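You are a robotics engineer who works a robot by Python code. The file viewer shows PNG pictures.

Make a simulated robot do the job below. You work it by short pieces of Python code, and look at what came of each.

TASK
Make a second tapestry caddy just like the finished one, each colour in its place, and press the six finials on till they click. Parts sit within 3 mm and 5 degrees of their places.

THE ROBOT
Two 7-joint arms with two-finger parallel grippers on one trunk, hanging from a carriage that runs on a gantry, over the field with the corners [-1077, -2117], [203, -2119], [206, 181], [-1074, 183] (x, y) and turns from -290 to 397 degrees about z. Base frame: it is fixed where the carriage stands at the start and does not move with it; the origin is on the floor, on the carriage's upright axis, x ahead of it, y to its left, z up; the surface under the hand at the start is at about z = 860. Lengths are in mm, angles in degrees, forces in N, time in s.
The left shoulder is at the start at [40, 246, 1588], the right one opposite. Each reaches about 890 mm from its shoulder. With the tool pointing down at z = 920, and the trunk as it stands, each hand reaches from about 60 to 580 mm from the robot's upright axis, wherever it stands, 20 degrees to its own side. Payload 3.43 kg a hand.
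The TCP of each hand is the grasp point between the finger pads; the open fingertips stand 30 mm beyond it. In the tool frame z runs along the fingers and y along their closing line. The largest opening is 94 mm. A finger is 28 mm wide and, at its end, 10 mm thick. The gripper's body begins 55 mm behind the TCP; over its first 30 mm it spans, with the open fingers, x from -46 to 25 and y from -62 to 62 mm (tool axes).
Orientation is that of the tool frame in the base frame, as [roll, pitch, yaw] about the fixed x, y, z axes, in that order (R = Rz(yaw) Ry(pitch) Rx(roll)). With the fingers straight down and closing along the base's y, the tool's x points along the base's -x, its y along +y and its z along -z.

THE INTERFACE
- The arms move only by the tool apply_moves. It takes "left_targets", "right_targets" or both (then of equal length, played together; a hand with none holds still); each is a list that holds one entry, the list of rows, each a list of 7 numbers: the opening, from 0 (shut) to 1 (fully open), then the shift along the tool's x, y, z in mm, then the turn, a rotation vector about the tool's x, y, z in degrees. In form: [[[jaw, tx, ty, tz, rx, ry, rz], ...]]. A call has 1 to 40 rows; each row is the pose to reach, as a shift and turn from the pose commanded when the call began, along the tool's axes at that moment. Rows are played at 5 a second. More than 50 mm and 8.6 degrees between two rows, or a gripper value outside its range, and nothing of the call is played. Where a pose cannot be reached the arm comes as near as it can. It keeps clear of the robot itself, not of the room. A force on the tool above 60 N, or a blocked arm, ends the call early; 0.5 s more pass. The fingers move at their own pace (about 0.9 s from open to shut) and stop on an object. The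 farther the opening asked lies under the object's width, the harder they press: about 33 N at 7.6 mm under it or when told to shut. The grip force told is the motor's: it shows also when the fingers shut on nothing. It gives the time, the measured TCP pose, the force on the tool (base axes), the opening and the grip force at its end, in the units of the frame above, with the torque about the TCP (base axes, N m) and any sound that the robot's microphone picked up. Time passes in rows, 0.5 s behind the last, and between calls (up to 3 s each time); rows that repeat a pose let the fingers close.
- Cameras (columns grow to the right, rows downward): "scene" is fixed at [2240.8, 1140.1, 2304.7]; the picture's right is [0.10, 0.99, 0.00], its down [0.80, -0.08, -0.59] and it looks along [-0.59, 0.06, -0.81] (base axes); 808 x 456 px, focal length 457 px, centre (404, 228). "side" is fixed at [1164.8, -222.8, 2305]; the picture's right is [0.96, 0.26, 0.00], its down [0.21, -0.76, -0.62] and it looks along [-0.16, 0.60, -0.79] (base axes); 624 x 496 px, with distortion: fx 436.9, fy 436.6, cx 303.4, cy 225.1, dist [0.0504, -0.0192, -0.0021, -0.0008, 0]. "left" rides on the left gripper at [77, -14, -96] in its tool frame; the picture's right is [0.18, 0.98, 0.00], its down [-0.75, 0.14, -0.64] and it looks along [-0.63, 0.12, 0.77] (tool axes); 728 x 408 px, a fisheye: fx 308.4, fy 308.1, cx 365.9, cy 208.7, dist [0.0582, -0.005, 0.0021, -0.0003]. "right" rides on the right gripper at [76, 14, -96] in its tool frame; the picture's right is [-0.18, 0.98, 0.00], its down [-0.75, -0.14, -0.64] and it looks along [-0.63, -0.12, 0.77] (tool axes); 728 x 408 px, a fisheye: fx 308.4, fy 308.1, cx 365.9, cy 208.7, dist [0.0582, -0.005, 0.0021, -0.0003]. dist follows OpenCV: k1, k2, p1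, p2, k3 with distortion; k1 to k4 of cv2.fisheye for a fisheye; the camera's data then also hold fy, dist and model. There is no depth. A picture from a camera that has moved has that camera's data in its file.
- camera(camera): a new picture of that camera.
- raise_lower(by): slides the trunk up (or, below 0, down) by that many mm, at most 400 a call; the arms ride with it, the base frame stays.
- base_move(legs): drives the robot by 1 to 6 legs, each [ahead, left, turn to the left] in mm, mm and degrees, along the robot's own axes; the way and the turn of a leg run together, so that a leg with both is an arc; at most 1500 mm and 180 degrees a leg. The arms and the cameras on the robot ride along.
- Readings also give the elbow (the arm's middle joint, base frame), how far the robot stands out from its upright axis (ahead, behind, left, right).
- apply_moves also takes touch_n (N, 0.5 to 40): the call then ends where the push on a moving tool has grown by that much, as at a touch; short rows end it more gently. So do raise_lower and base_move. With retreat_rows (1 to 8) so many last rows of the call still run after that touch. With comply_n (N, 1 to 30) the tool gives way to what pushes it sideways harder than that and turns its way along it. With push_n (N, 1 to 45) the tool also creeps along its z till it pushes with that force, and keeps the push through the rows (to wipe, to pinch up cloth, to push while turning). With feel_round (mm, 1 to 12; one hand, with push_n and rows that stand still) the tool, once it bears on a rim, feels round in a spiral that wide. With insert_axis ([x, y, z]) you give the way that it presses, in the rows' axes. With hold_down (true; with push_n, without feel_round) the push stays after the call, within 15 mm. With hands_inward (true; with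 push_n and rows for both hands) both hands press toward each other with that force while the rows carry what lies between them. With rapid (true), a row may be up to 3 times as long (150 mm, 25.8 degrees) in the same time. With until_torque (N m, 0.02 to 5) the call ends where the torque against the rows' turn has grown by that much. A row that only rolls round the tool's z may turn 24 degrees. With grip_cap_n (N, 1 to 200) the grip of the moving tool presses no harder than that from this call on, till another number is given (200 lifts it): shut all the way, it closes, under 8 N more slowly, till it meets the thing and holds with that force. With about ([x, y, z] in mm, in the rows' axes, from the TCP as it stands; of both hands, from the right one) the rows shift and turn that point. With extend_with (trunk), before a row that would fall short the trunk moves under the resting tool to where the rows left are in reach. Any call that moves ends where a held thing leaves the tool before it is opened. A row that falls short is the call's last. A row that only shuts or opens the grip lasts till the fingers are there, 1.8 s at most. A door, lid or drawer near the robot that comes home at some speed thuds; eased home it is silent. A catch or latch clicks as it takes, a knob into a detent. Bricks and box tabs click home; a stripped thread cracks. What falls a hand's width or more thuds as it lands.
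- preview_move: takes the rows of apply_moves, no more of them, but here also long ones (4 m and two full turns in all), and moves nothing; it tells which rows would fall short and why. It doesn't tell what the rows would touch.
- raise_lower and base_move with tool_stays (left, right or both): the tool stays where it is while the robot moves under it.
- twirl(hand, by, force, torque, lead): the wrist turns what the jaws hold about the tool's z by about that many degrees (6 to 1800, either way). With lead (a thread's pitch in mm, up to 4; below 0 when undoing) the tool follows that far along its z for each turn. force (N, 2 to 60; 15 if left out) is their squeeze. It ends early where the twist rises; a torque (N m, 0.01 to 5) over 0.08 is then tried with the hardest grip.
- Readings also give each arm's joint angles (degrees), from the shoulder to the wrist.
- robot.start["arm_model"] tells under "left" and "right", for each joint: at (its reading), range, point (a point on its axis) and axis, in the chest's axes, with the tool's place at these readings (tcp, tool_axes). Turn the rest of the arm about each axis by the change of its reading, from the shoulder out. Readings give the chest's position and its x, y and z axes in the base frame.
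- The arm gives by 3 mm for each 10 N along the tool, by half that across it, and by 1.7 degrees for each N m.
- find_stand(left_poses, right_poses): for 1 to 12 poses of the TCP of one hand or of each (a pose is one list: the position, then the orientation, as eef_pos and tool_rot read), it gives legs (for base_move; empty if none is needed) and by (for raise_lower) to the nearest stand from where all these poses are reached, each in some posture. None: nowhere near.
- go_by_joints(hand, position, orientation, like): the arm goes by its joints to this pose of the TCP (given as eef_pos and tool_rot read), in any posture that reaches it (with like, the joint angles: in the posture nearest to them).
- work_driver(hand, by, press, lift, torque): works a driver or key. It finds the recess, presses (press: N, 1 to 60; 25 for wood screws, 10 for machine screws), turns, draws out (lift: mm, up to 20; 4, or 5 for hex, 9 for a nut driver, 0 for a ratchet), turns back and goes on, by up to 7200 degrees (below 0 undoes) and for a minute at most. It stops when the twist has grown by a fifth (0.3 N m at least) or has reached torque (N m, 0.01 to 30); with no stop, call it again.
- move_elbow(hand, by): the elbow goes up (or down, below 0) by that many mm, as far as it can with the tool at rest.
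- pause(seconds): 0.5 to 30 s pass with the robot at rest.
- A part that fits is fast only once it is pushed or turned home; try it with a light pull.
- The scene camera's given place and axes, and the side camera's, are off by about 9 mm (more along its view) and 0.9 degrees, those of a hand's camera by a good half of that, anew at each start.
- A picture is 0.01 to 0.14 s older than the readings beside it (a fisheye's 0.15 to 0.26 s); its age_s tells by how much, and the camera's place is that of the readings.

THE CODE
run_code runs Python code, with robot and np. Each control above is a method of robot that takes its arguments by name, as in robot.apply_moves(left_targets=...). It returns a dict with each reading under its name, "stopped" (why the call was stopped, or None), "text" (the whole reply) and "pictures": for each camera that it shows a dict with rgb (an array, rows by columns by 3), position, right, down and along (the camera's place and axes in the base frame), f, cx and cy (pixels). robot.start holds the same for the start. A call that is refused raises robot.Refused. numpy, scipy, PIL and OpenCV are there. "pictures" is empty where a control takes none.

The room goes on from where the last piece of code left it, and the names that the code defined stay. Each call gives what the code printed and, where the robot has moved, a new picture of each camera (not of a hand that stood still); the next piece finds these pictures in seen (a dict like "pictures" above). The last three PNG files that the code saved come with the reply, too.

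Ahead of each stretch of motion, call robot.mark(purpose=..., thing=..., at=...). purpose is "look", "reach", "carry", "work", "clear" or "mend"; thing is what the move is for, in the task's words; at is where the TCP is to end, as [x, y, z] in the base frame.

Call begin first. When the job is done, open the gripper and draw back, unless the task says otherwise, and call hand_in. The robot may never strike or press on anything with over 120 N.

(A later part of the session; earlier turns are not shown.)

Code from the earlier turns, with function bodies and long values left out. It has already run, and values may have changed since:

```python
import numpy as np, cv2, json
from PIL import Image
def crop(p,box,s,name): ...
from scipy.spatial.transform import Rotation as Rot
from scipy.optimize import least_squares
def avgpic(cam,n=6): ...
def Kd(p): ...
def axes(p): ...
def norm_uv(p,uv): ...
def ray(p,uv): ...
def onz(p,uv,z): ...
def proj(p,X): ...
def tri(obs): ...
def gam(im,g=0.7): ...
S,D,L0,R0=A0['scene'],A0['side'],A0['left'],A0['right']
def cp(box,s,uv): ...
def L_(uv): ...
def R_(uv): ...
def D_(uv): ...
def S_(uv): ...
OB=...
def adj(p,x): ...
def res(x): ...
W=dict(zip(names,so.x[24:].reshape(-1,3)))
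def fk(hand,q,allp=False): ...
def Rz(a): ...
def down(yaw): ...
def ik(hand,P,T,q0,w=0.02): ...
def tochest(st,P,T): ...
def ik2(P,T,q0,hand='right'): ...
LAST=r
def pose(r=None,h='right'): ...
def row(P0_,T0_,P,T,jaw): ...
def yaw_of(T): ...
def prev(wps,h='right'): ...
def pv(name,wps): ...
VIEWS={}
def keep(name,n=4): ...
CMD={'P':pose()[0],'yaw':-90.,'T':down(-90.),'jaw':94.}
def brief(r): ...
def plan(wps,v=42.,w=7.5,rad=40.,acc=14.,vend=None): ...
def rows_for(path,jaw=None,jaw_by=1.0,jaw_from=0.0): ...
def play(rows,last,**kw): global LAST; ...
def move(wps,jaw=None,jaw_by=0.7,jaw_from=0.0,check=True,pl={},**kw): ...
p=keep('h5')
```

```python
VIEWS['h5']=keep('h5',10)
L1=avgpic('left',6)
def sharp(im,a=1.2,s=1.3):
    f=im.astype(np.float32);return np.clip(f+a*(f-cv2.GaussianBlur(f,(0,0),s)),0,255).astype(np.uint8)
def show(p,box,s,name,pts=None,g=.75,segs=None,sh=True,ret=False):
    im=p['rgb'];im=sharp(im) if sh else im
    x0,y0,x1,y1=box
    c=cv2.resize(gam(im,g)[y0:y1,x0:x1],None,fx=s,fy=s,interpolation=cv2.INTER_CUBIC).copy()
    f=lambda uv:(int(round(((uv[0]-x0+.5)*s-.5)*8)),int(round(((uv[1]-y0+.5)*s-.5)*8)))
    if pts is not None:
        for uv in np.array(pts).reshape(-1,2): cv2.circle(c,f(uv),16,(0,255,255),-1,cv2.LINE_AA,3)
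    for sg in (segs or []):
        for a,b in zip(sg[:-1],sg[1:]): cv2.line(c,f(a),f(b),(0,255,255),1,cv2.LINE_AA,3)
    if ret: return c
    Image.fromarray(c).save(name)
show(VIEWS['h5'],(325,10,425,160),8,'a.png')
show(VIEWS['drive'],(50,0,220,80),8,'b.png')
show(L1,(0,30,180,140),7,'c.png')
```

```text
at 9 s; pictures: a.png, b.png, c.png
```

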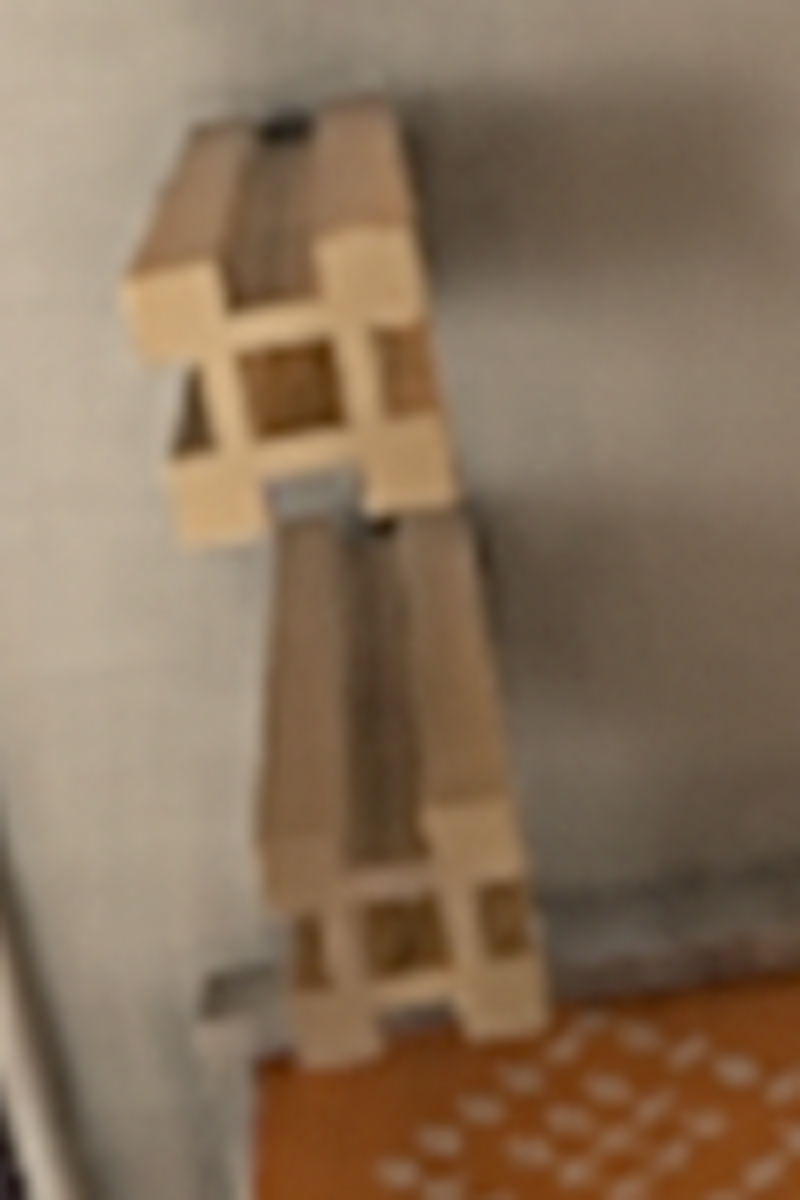

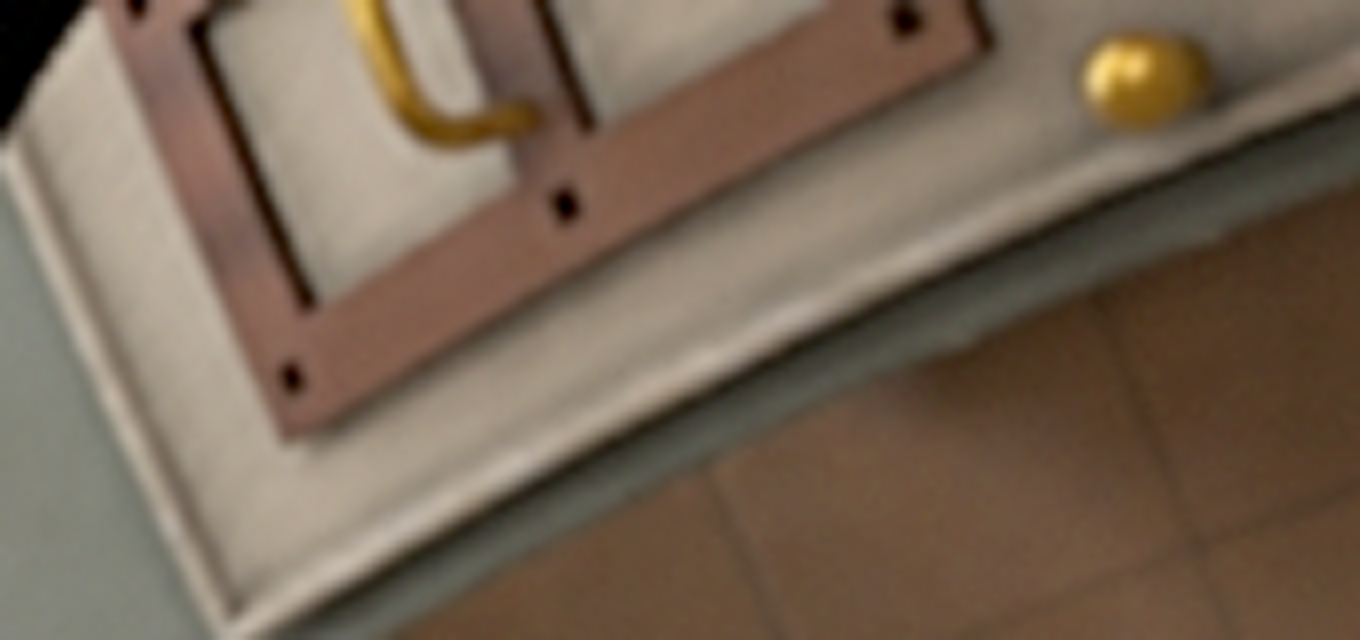

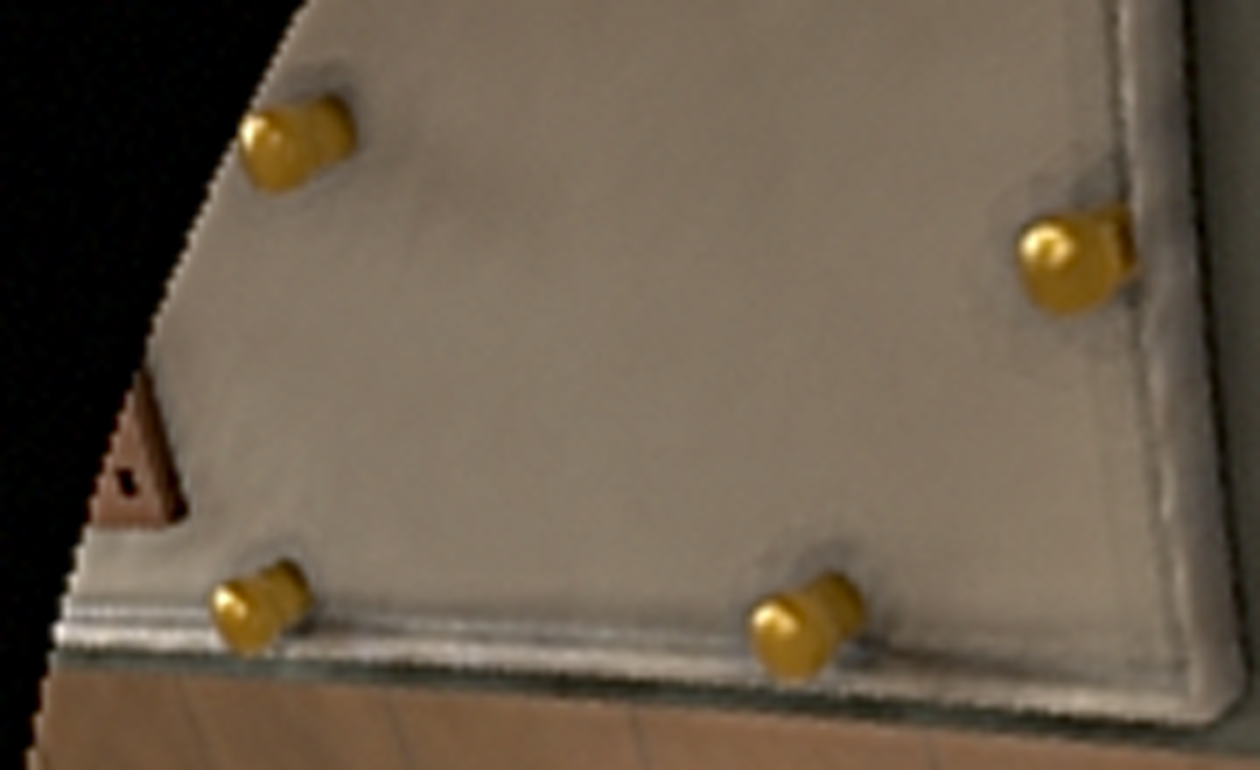

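```python
def adjm(p,m):
    q=dict(p);M=axes(p);q['position']=p['position']+M.T@m[:3]
    M=Rot.from_rotvec(np.radians(m[3:6])).as_matrix()@M;q['right'],q['down'],q['along']=M;return q
CAMS={'S':(S,'S'),'D':(D,'D'),'L':(L0,'L'),'R':(R0,'R'),'L1':(L1,'L'),'drive':(VIEWS['drive'],'R'),'h5':(VIEWS['h5'],'R')}
def add(view,box,s,d):
    if view not in CAMS: CAMS[view]=(VIEWS[view],'R')
    for k,uv in d.items():
        OB[k]=[o for o in OB.get(k,[]) if o[0]!=view]+[(view,cp(box,s,uv))]
add('h5',(325,10),8,{'p4':(292,390),'p5':(403,938)})
add('h5',(150,0),3,{'fD':(1139,118),'fF':(428,459),'h00':(1070,427),'h01':(1302,403),'h11':(1254,603),'or0':(617,588),'pu0':(642,674)})
add('drive',(50,0),8,{'h01':(906,20),'h11':(567,204),'h21':(291,378),'fC':(1134,83)})
add('L1',(0,30),7,{'fA':(1064,265),'fB':(790,637),'fC':(244,616),'fD':(277,150),'h01':(127,481)})
def bundle(verbose=True,extra=None):
    global W,MT
    names=[n for n in OB if len(OB[n])>1];vs=list(CAMS)
    X0=np.array([W[n] if n in W else tri([(CAMS[c][0],uv) for c,uv in OB[n]])[0] for n in names])
    hv=[v for v in vs if CAMS[v][1] in 'LR'];nv=len(hv)
    byv={v:([i for i,n in enumerate(names) for c,uv in OB[n] if c==v],np.array([uv for n in names for c,uv in OB[n] if c==v])) for v in vs}
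    def cams(x):
        mt={c:x[6*i:6*i+6] for i,c in enumerate('SDLR')}
        cs={v:adjm(p,mt[c]) for v,(p,c) in CAMS.items()}
        for i,v in enumerate(hv): cs[v]=adj(cs[v],x[24+6*i:30+6*i])
        return mt,cs
    def res(x):
        mt,cs=cams(x);X=x[24+6*nv:].reshape(-1,3);r=[]
        for v in vs:
            if len(byv[v][0]): r.append(((proj(cs[v],X[byv[v][0]])-byv[v][1])/0.35).ravel())
        for i,c in enumerate('SDLR'): r.append(np.r_[mt[c][:3]/(7 if i<2 else 3),mt[c][3:]/(0.8 if i<2 else 0.35)])
        r.append((x[24:24+6*nv].reshape(-1,6)/[.3,.3,.3,.06,.06,.06]).ravel())
        if extra: r.append(extra(mt,dict(zip(names,X))))
        return np.concatenate(r)
    so=least_squares(res,np.r_[np.zeros(24+6*nv),X0.ravel()],loss='soft_l1',x_scale='jac')
    MT,cs=cams(so.x);W.update(dict(zip(names,so.x[24+6*nv:].reshape(-1,3))))
    sd=np.sqrt(np.diag(np.linalg.inv(so.jac.T@so.jac)))
    print('cost',round(so.cost,1),'R mount',MT['R'].round(2),'sd',sd[18:24].round(2),'L',MT['L'].round(2))
    if verbose:
        for n in names:
            if verbose is True or n.startswith(verbose): print(n,W[n].round(1),{c:round(float(np.linalg.norm(proj(cs[c],W[n])[0]-uv)),1) for c,uv in OB[n]})
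    return cs
cs=bundle(('f','h','p','or','rt'))
def cal(p): return adjm(p,MT['R'])
def toolpts(p,X): return p['P']+np.array(X,float).reshape(-1,3)@p['T'].T
def fing(p,w):
    return [proj(cal(p),toolpts(p,[(8,s*w/2,30),(-8,s*w/2,30),(-14,s*w/2,0),(14,s*w/2,0),(8,s*w/2,30)])) for s in (-1,1)]
show(VIEWS['h5'],(240,100,540,290),4,'a.png',segs=fing(VIEWS['h5'],50.2),g=.5)
show(VIEWS['drive'],(180,100,600,290),3,'b.png',segs=fing(VIEWS['drive'],94.2),g=.5)
```

```text
cost 41.0 R mount [-5.29  2.83  0.19  0.25  0.18 -0.03] sd [1.09 1.77 1.91 0.17 0.13 0.11] L [ 2.19 -0.48 -0.75 -0.53 -0.06 -0.03]
fA [145.9 447.7 880.6] {'L': 0.2, 'D': 0.2, 'S': 0.4, 'L1': 0.1}
fB [226.8 523.3 879.7] {'L': 0.2, 'D': 0.1, 'S': 0.1, 'L1': 0.3}
fC [406.3 525.7 880. ] {'D': 0.3, 'S': 0.3, 'drive': 0.1, 'L1': 0.2}
fD [350.1 420.6 879.6] {'L': 0.0, 'D': 0.1, 'S': 0.4, 'h5': 0.2, 'L1': 0.2}
fE [135.1 215.9 876.2] {'D': 0.0, 'S': 0.0}
fF [424.9 200.  873.3] {'D': 0.1, 'S': 0.1, 'R': 0.8, 'h5': 0.2}
h00 [450.8 406.  872.4] {'L': 0.5, 'R': 0.3, 'D': 0.0, 'S': 0.1, 'h5': 0.9}
h01 [450.9 496.  871.8] {'R': 0.2, 'D': 0.9, 'S': 0.2, 'h5': 0.0, 'drive': 0.2, 'L1': 0.1}
h10 [541.2 405.9 872.1] {'L': 0.3, 'R': 0.1, 'D': 0.4, 'S': 0.2}
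h11 [540.2 495.7 872.5] {'L': 0.2, 'R': 0.5, 'S': 0.1, 'h5': 0.2, 'drive': 0.2}
h20 [631.  406.5 871.9] {'R': 0.1, 'D': 0.1, 'S': 0.0}
h21 [631.  496.1 872.1] {'R': 0.1, 'D': 0.7, 'S': 0.1, 'drive': 0.3}
p0 [162.3 286.3 952.1] {'D': 0.2, 'S': 0.3}
p1 [205.8 286.3 949.9] {'L': 0.1, 'D': 0.6}
p2 [249.7 286.2 950.1] {'L': 0.0, 'D': 0.0}
p3 [292.2 286.4 952. ] {'L': 0.0, 'D': 0.0}
p4 [334.8 286.4 952.3] {'L': 0.2, 'D': 0.6, 'h5': 0.1}
p5 [378.1 286.5 952.3] {'L': 0.2, 'D': 0.4, 'S': 0.2, 'h5': 0.1}
or0 [428.1 263.6 952.6] {'L': 0.6, 'R': 0.3, 'D': 0.8, 'S': 0.2, 'h5': 0.3}
or1 [427.1 339.8 951.2] {'L': 0.1, 'R': 0.2, 'D': 0.4, 'S': 0.1}
pu0 [456.8 264.1 952.9] {'R': 0.2, 'D': 0.2, 'L': 0.2, 'h5': 0.0}
pu1 [456.3 339.3 953.1] {'R': 0.2, 'D': 0.6, 'L': 0.3}
rtx0y0 [837.8 312.1 987.6] {'S': 0.4, 'D': 0.3}
rtx0y1 [840.8 402.7 986.2] {'S': 0.4, 'D': 0.3}
rtx1y0 [926.3 310.1 986.6] {'S': 0.3, 'D': 0.2}
rtx1y1 [930.7 398.4 987.8] {'S': 0.0, 'D': 0.0}
rtx2y0 [1016.7  305.8  985.3] {'S': 0.1, 'D': 0.1}
rtx2y1 [1020.5  396.3  983.1] {'S': 0.3, 'D': 0.3}
at 9 s; pictures: a.png, b.png
```

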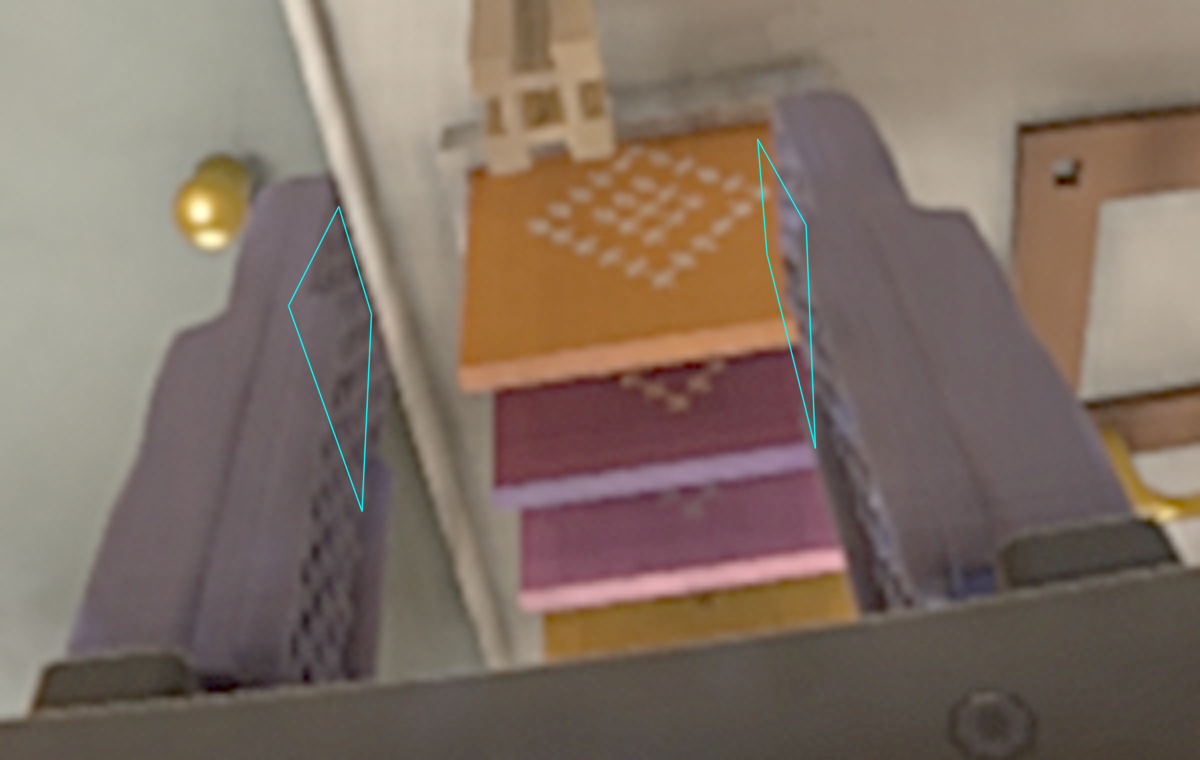

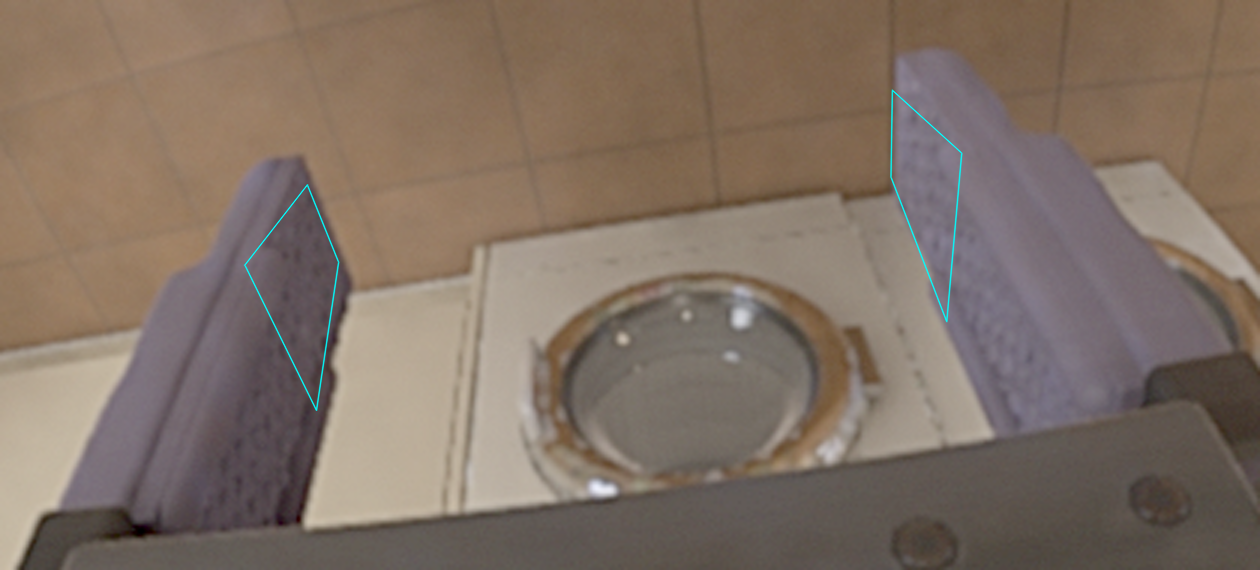

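```python
FO=[('h5',(13.5,-25.1,30),cp((240,100),4,(332,176))),('h5',(13.5,25.1,30),cp((240,100),4,(775,97))),
('drive',(13.5,-47.1,30),cp((180,100),3,(302,156))),('drive',(13.5,47.1,30),cp((180,100),3,(896,57))),('drive',(-13.5,-47.1,30),cp((180,100),3,(352,287)))]
def extra(mt,Wn):
    r=[]
    for v,X,uv in FO:
        p=VIEWS[v];r+=list((proj(adjm(p,mt['R']),toolpts(p,X))[0]-uv)/1.2)
    return np.array(r)
cs=bundle(('p','fF','h00'),extra)
print(extra(MT,W)*1.2)
p=VIEWS['h5']
c4=[(123,283),(410,222),(458,505),(182,548)];c5=[(257,845),(512,795),(548,1028),(303,1066)]
for c,n in ((c4,'p4'),(c5,'p5')):
    print(onz(cal(p),[cp((325,10),8,u) for u in c],W[n][2]).round(1))
print('hole',onz(cal(p),[cp((325,10),8,u) for u in [(238,355),(332,337),(348,422),(253,440)]],W['p4'][2]).round(1))
print('groove',onz(cal(p),[cp((325,10),8,u) for u in [(216,262),(314,243),(323,298),(229,315)]],W['p4'][2]).round(1))
for z in (860,862,864,866): print(z,onz(cal(p),[cp((325,10),8,u) for u in [(193,127),(387,97)]],z).round(1))
```

```text
cost 44.8 R mount [-6.14  2.76  0.38  0.21  0.2  -0.1 ] sd [0.44 0.5  0.97 0.15 0.12 0.07] L [ 1.65 -0.65 -0.71 -0.54 -0.04 -0.1 ]
fF [424.7 199.3 873.1] {'D': 0.1, 'S': 0.1, 'R': 0.7, 'h5': 0.2}
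h00 [450.8 405.3 872.3] {'L': 0.5, 'R': 0.3, 'D': 0.0, 'S': 0.1, 'h5': 0.9}
p0 [162.4 285.7 952.2] {'D': 0.2, 'S': 0.3}
p1 [205.7 285.8 949.9] {'L': 0.1, 'D': 0.6}
p2 [249.6 285.6 950. ] {'L': 0.0, 'D': 0.0}
p3 [292.1 285.8 951.9] {'L': 0.0, 'D': 0.0}
p4 [334.7 285.7 952.2] {'L': 0.2, 'D': 0.6, 'h5': 0.1}
p5 [378.  285.8 952.2] {'L': 0.2, 'D': 0.4, 'S': 0.2, 'h5': 0.1}
pu0 [456.6 263.3 952.7] {'R': 0.1, 'D': 0.2, 'L': 0.2, 'h5': 0.1}
pu1 [456.3 338.5 952.9] {'R': 0.2, 'D': 0.6, 'L': 0.3}
[ 0.30734306 -2.08102117 -3.44137584  0.08516289 -0.51055088  0.3111176
  0.53557547  0.42971953  0.34609772  0.24901921]
[[324.7 276.  952.2]
 [324.3 295.9 952.2]
 [344.8 295.7 952.2]
 [344.3 275.8 952.2]]
[[368.1 276.4 952.2]
 [367.6 296.  952.2]
 [387.6 295.8 952.2]
 [387.4 276.1 952.2]]
hole [[331.3 282.6 952.2]
 [331.3 289.2 952.2]
 [337.4 289.1 952.2]
 [337.5 282.4 952.2]]
groove [[324.5 282.5 952.2]
 [324.5 289.2 952.2]
 [328.4 289.1 952.2]
 [328.4 282.6 952.2]]
860 [[324.3 276.  860. ]
 [325.  295.9 860. ]]
862 [[324.1 276.2 862. ]
 [324.8 295.9 862. ]]
864 [[323.9 276.3 864. ]
 [324.6 295.9 864. ]]
866 [[323.7 276.5 866. ]
 [324.4 295.9 866. ]]
at 9 s; pictures: none, as the robot has not moved
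```

```python
def bias(): return pose()[0]-CMD['P']
def goto(P,yaw,via=[],**kw):
    b=bias();return move([tuple(np.array(v[:3])-b)+(v[3] if len(v)>3 else yaw,) for v in via]+[tuple(np.array(P,float)-b)+(yaw,)],**kw)
def grip(w,n=1,**kw):
    return play([[w/94.,0,0,0,0,0,0]]*n,np.r_[CMD['P'],CMD['yaw']],**kw)
robot.mark(purpose="reach",thing="post of the caddy",at=[377.8,285.9,957])
goto((377.8,285.9,957),180.3,via=[(377.8,285.9,1000)],jaw=34,pl=dict(v=30,acc=10,rad=20))
keep('g5o')
grip(0)
p=keep('g5');show(p,(280,90,500,290),5,'a.png',g=.6)
```

```text
t=10.4; eef_pos=[376.3, 285.0, 957.0]; tool_rot=[-179.9, -0.2, -179.7]; force=[0.8, 0.3, 0.2]; ft_torque=[0.01, 0.0, -0.01]; grip_width=38.5; grip_force=0.1; joint angles=[-47.5, -2.5, -13.7, 109.6, 24.3, -61.0, 75.7]; chest position=[200.5, 176.7, 1589.1]
  >> None ["right joints allow a turn about the tool's z of: [10.0, -360.0]"]
  meas-cmd [-0.6 -0.5 -1.2]
t=10.9; eef_pos=[376.0, 285.2, 957.1]; tool_rot=[-179.9, -0.3, -179.6]; force=[-0.2, 0.1, 1.1]; ft_torque=[0.05, 0.01, 0.02]; grip_width=21.6; grip_force=32.3; joint angles=[-47.5, -2.5, -13.7, 109.6, 24.2, -61.0, 75.7]; chest position=[200.4, 176.7, 1589.1]
  >> None ["right joints allow a turn about the tool's z of: [10.0, -360.0]"]
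  meas-cmd [-0.9 -0.3 -1.1]
at 11 s; pictures: scene, right, side, a.png
```

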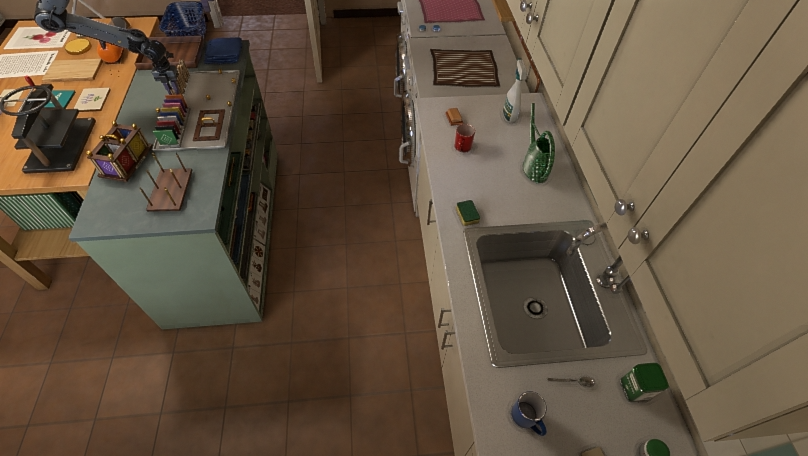

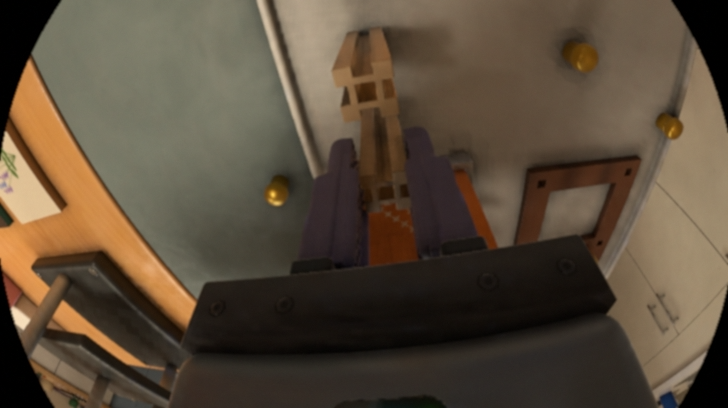

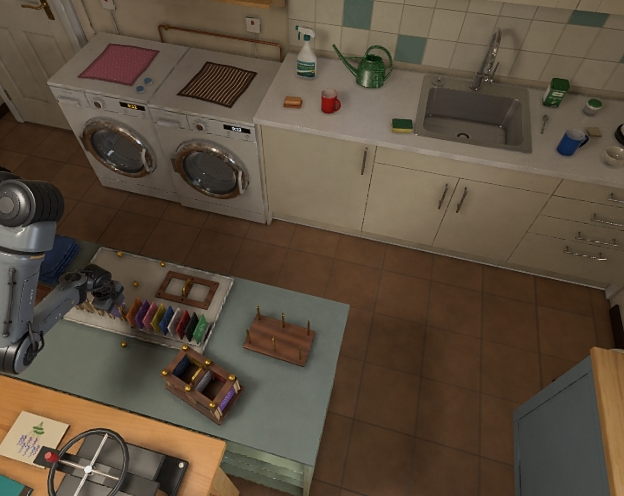

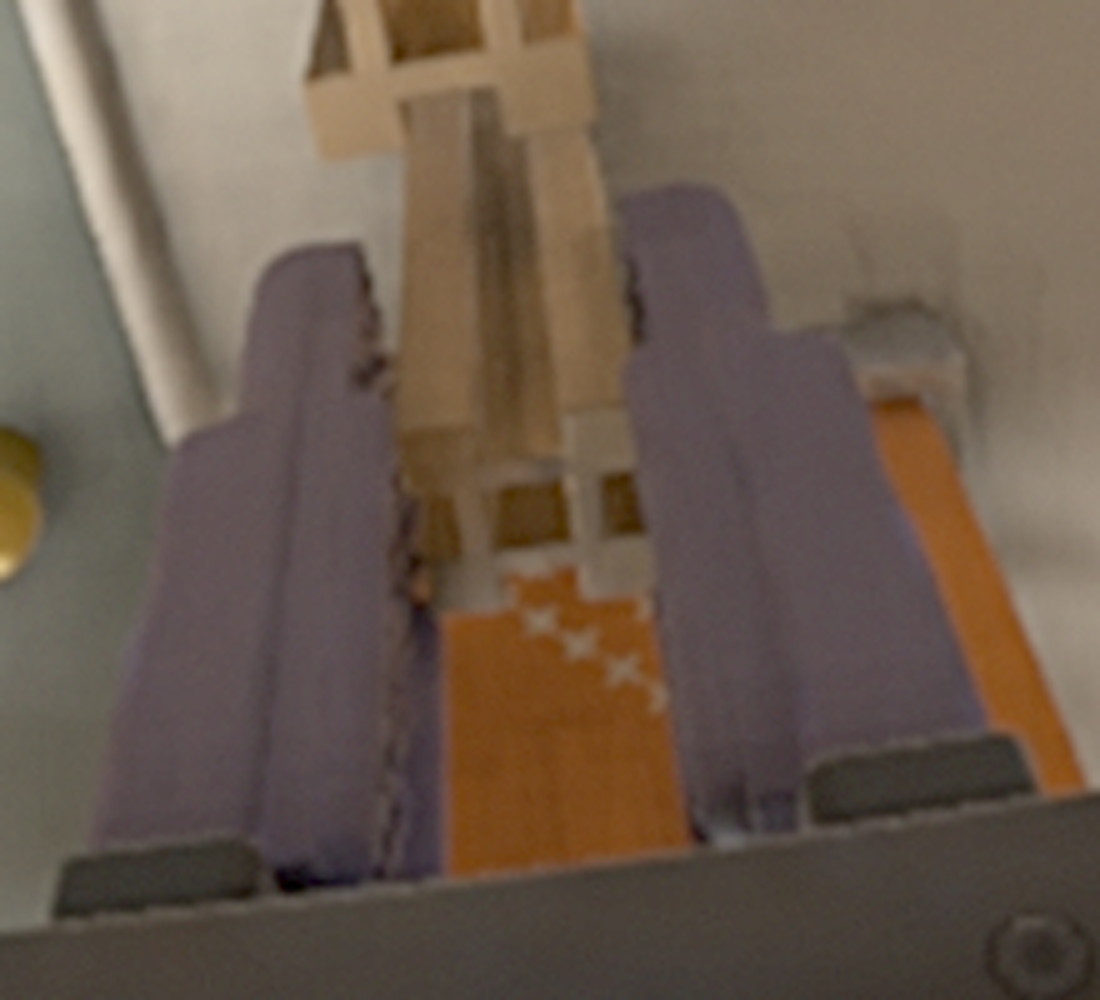

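```python
robot.mark(purpose="carry",thing="post onto its rod",at=[838,312,1100])
r=move([(376.9,285.5,1020,180),(430,345,1075,180),(600,370,1090,179),(730,345,1100,178)],pl=dict(rad=[30,50,80]))
p=keep('c1',8);show(p,(200,60,600,290),4,'a.png',g=.6)
show(VIEWS['g5'],(230,10,700,260),3,'b.png',g=.6)
```

```text
t=14.0; eef_pos=[730.1, 344.8, 1099.6]; tool_rot=[179.9, 0.2, 177.9]; force=[-0.5, -0.8, -0.1]; ft_torque=[-0.01, -0.03, 0.0]; grip_width=23.2; grip_force=33.5; joint angles=[-13.9, -5.5, 50.1, 113.3, 35.9, -102.2, 6.9]; chest position=[200.4, 176.7, 1588.8]
  >> None ["right joints allow a turn about the tool's z of: [180.0, -10.0]"]
  meas-cmd [ 0.1 -0.2 -0.4]
at 14 s; pictures: scene, right, side, a.png, b.png
```

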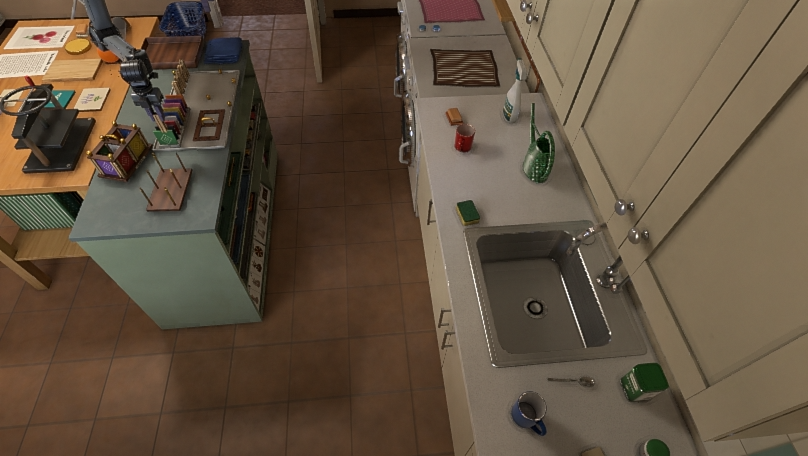

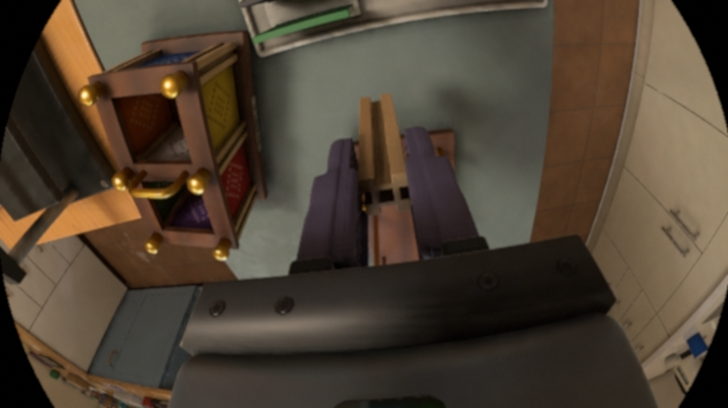

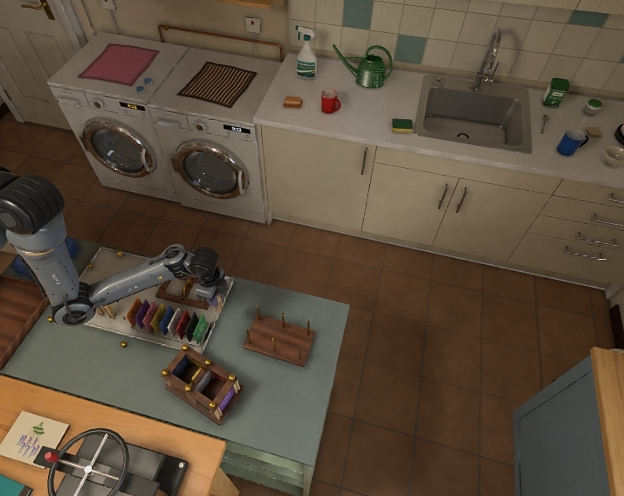

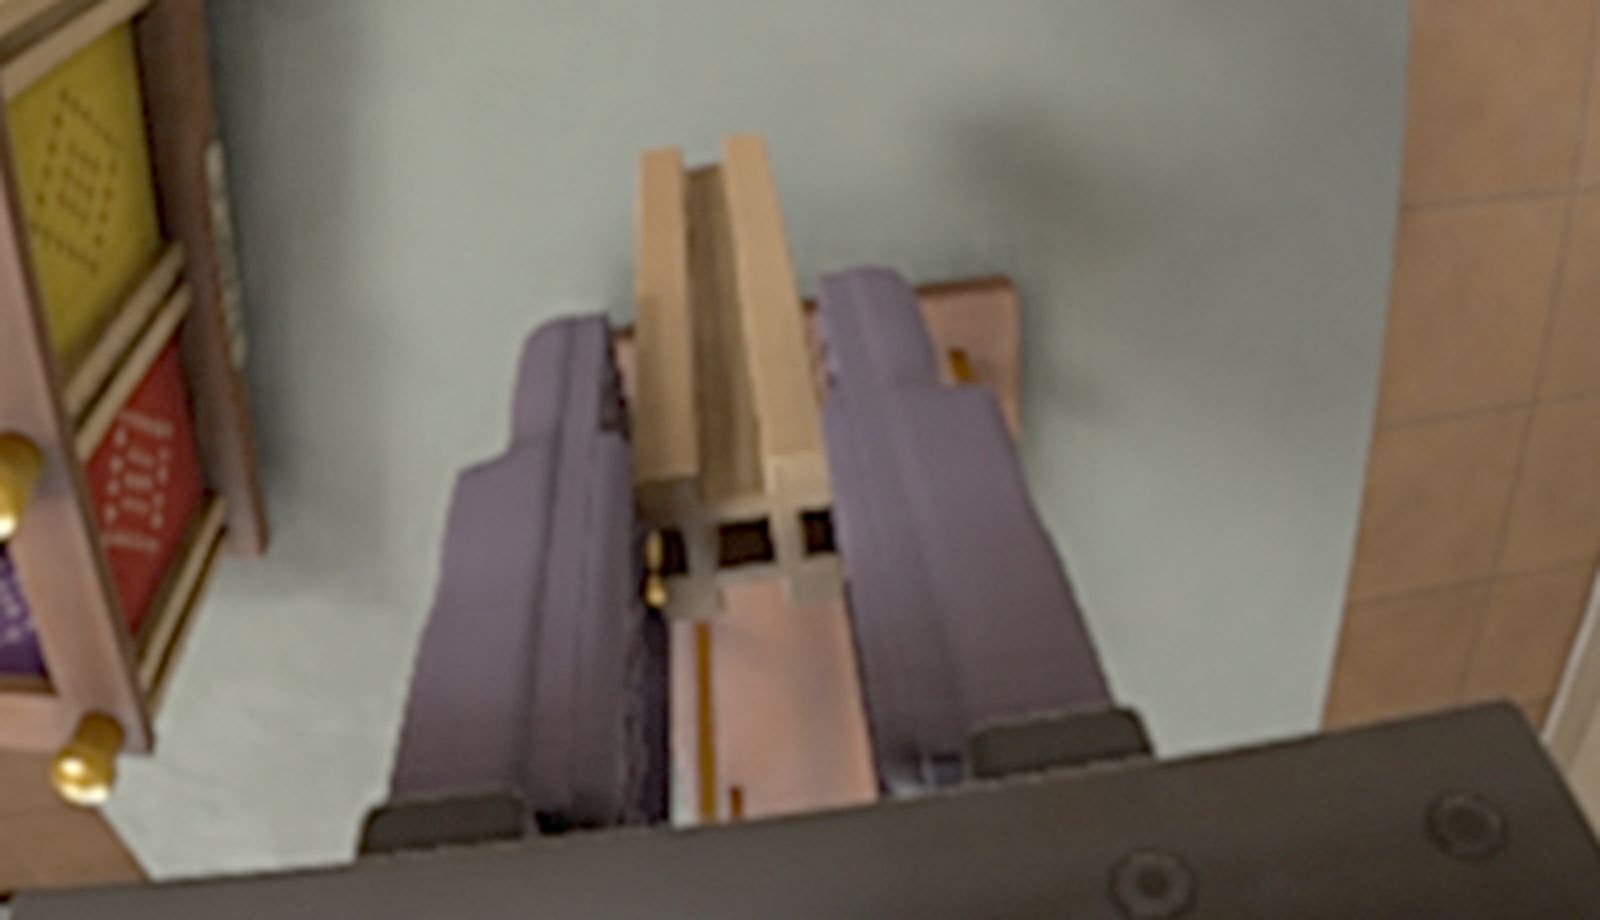

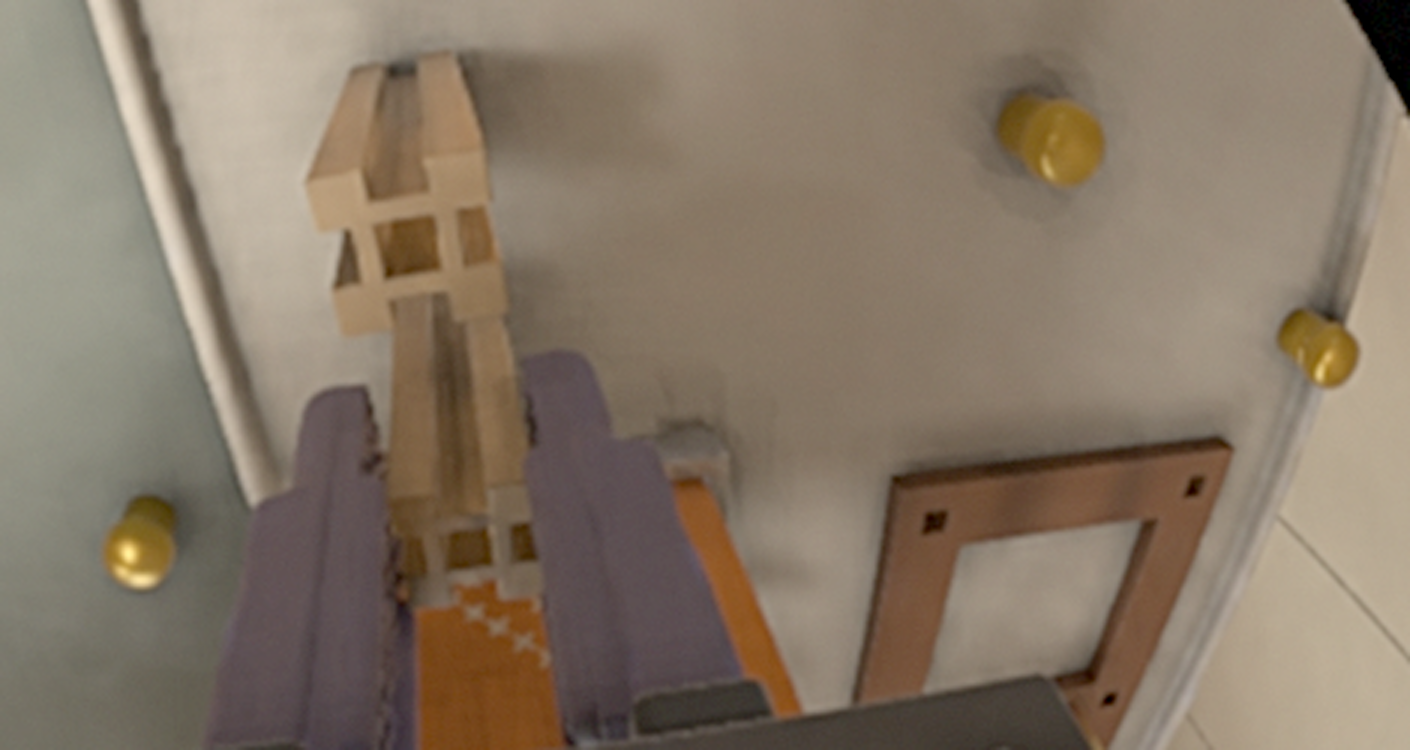

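```python
show(VIEWS['c1'],(70,10,290,270),5,'a.png',g=.65)
add('g5',(230,10),3,{'p4':(409,247),'fD':(1064,143),'fF':(140,555),'fC':(1331,355),'h00':(934,521),'h01':(1194,485),'h11':(1108,698)})
cs=bundle(('p4','fF','h00','fD','fC'),extra)
p=VIEWS['g5']
print(onz(cal(p),[cp((230,10),3,u) for u in [(307,181),(481,152),(507,311),(342,336)]],W['p4'][2]).round(1))
print(onz(cal(p),[cp((230,10),3,u) for u in [(372,224),(434,215),(441,268),(385,279)]],W['p4'][2]).round(1))
```

```text
cost 50.2 R mount [-6.08  2.57  0.41  0.29  0.21 -0.11] sd [0.41 0.47 0.95 0.13 0.11 0.07] L [ 1.9  -0.96 -0.39 -0.51 -0.02 -0.1 ]
fC [406.5 525.3 879.5] {'D': 0.3, 'S': 0.4, 'drive': 0.4, 'L1': 0.1, 'g5': 0.2}
fD [350.3 420.1 878.9] {'L': 0.1, 'D': 0.2, 'S': 0.5, 'h5': 0.3, 'L1': 0.1, 'g5': 0.3}
fF [425.4 199.2 872.7] {'D': 0.1, 'S': 0.1, 'R': 0.9, 'h5': 0.1, 'g5': 0.3}
h00 [451.5 405.3 871.5] {'L': 0.4, 'R': 0.3, 'D': 0.1, 'S': 0.1, 'h5': 0.9, 'g5': 0.2}
p4 [335.  285.8 951.5] {'L': 0.3, 'D': 0.6, 'h5': 0.2, 'g5': 0.1}
[[325.1 276.2 951.5]
 [325.3 295.6 951.5]
 [344.7 295.8 951.5]
 [344.5 275.9 951.5]]
[[331.4 282.3 951.5]
 [331.7 289.3 951.5]
 [338.1 289.  951.5]
 [338.3 282.4 951.5]]
at 14 s; pictures: a.png
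```

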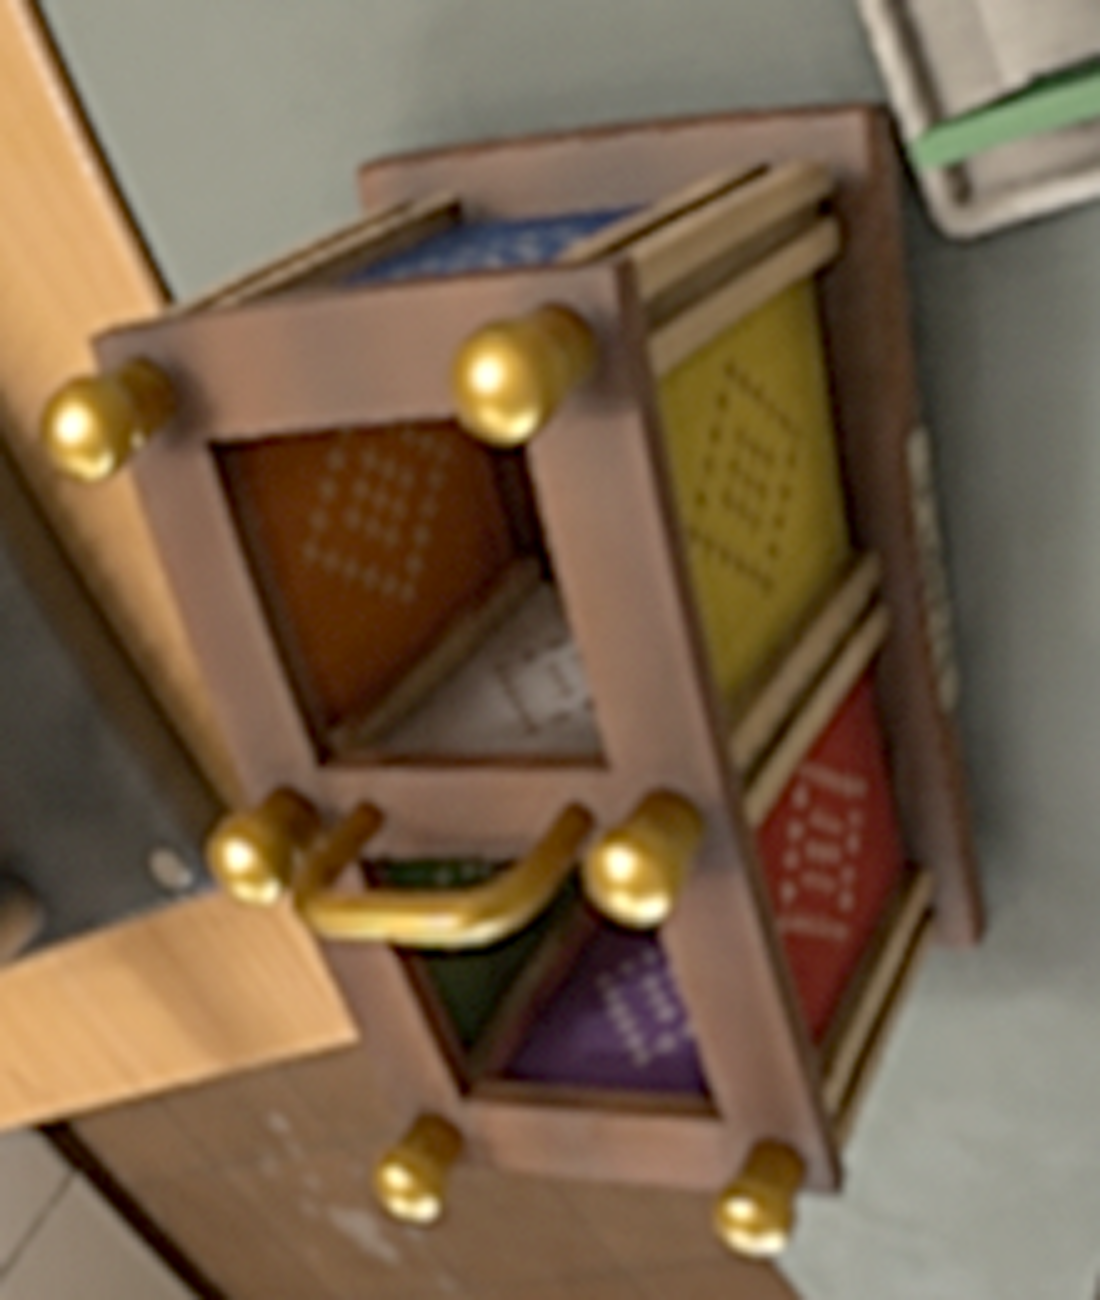

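```python
add('c1',(70,10),5,{'mx0y0':(90,428),'mx0y1':(508,386),'mx1y0':(252,860),'mx1y1':(634,877),'mx2y0':(409,1186),'mx2y1':(756,1217)})
add('c1',(200,60),4,{'rfx0y1':(957,354),'rfx2y0':(736,791)})
cs=bundle(('m','rf'),extra)
r=move([(836,338,1100,177.3)])
p=keep('c2',10)
pts=proj(cal(p),[W[k] for k in W if k[:2] in('rt','rf')])
show(p,(290,30,560,270),5,'a.png',g=.65)
print(pts.round(0))
```

```text
cost 63.6 R mount [-6.02  2.48  0.73  0.3   0.3  -0.15] sd [0.43 0.46 1.04 0.12 0.11 0.07] L [ 2.03 -0.95  0.25 -0.5   0.06 -0.16]
mx0y0 [649.7 115.6 991.1] {'S': 0.2, 'D': 0.2, 'R': 0.1, 'c1': 0.1}
mx0y1 [676.2 202.3 992.1] {'S': 0.3, 'D': 0.4, 'c1': 0.1}
mx1y0 [735.6  90.7 992.5] {'S': 0.4, 'D': 0.2, 'R': 0.5, 'c1': 0.1}
mx1y1 [761.9 176.5 993.4] {'S': 0.2, 'D': 0.1, 'R': 1.6, 'c1': 0.2}
mx2y0 [822.8  64.4 993.8] {'S': 0.4, 'D': 0.1, 'c1': 0.2}
mx2y1 [848.  151.5 993.6] {'S': 0.2, 'D': 0.2, 'c1': 0.1}
rfx0y0 [839.1 309.7 878.1] {'S': 0.1, 'D': 0.1}
rfx0y1 [844.7 399.5 879.3] {'S': 0.4, 'D': 0.0, 'c1': 0.1}
rfx1y0 [928.  305.2 876.2] {'S': 0.0, 'D': 0.0}
rfx1y1 [932.4 395.2 876.7] {'S': 0.1, 'D': 0.0}
rfx2y0 [1020.2  299.   880. ] {'S': 0.7, 'D': 0.1, 'c1': 0.1}
rfx2y1 [1023.2  389.5  875.4] {'S': 0.2, 'D': 0.2}
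t=15.5; eef_pos=[835.7, 338.8, 1099.5]; tool_rot=[179.9, 0.1, 177.3]; force=[-0.3, -0.7, 0.3]; ft_torque=[0.04, 0.0, 0.0]; grip_width=23.2; grip_force=32.5; joint angles=[-3.9, 6.1, 62.0, 96.6, 32.6, -101.9, -1.4]; chest position=[200.4, 176.7, 1588.8]
  >> None ["right joints allow a turn about the tool's z of: [200.0, 0.0]"]
  meas-cmd [-0.3  0.8 -0.5]
[[347.  73.]
 [338. 115.]
 [434.  60.]
 [463.  93.]
 [363. 146.]
 [364. 207.]
 [440. 134.]
 [464. 193.]
 [375. 208.]
 [380. 270.]
 [442. 195.]
 [462. 256.]]
at 15 s; pictures: scene, right, side, a.png
```

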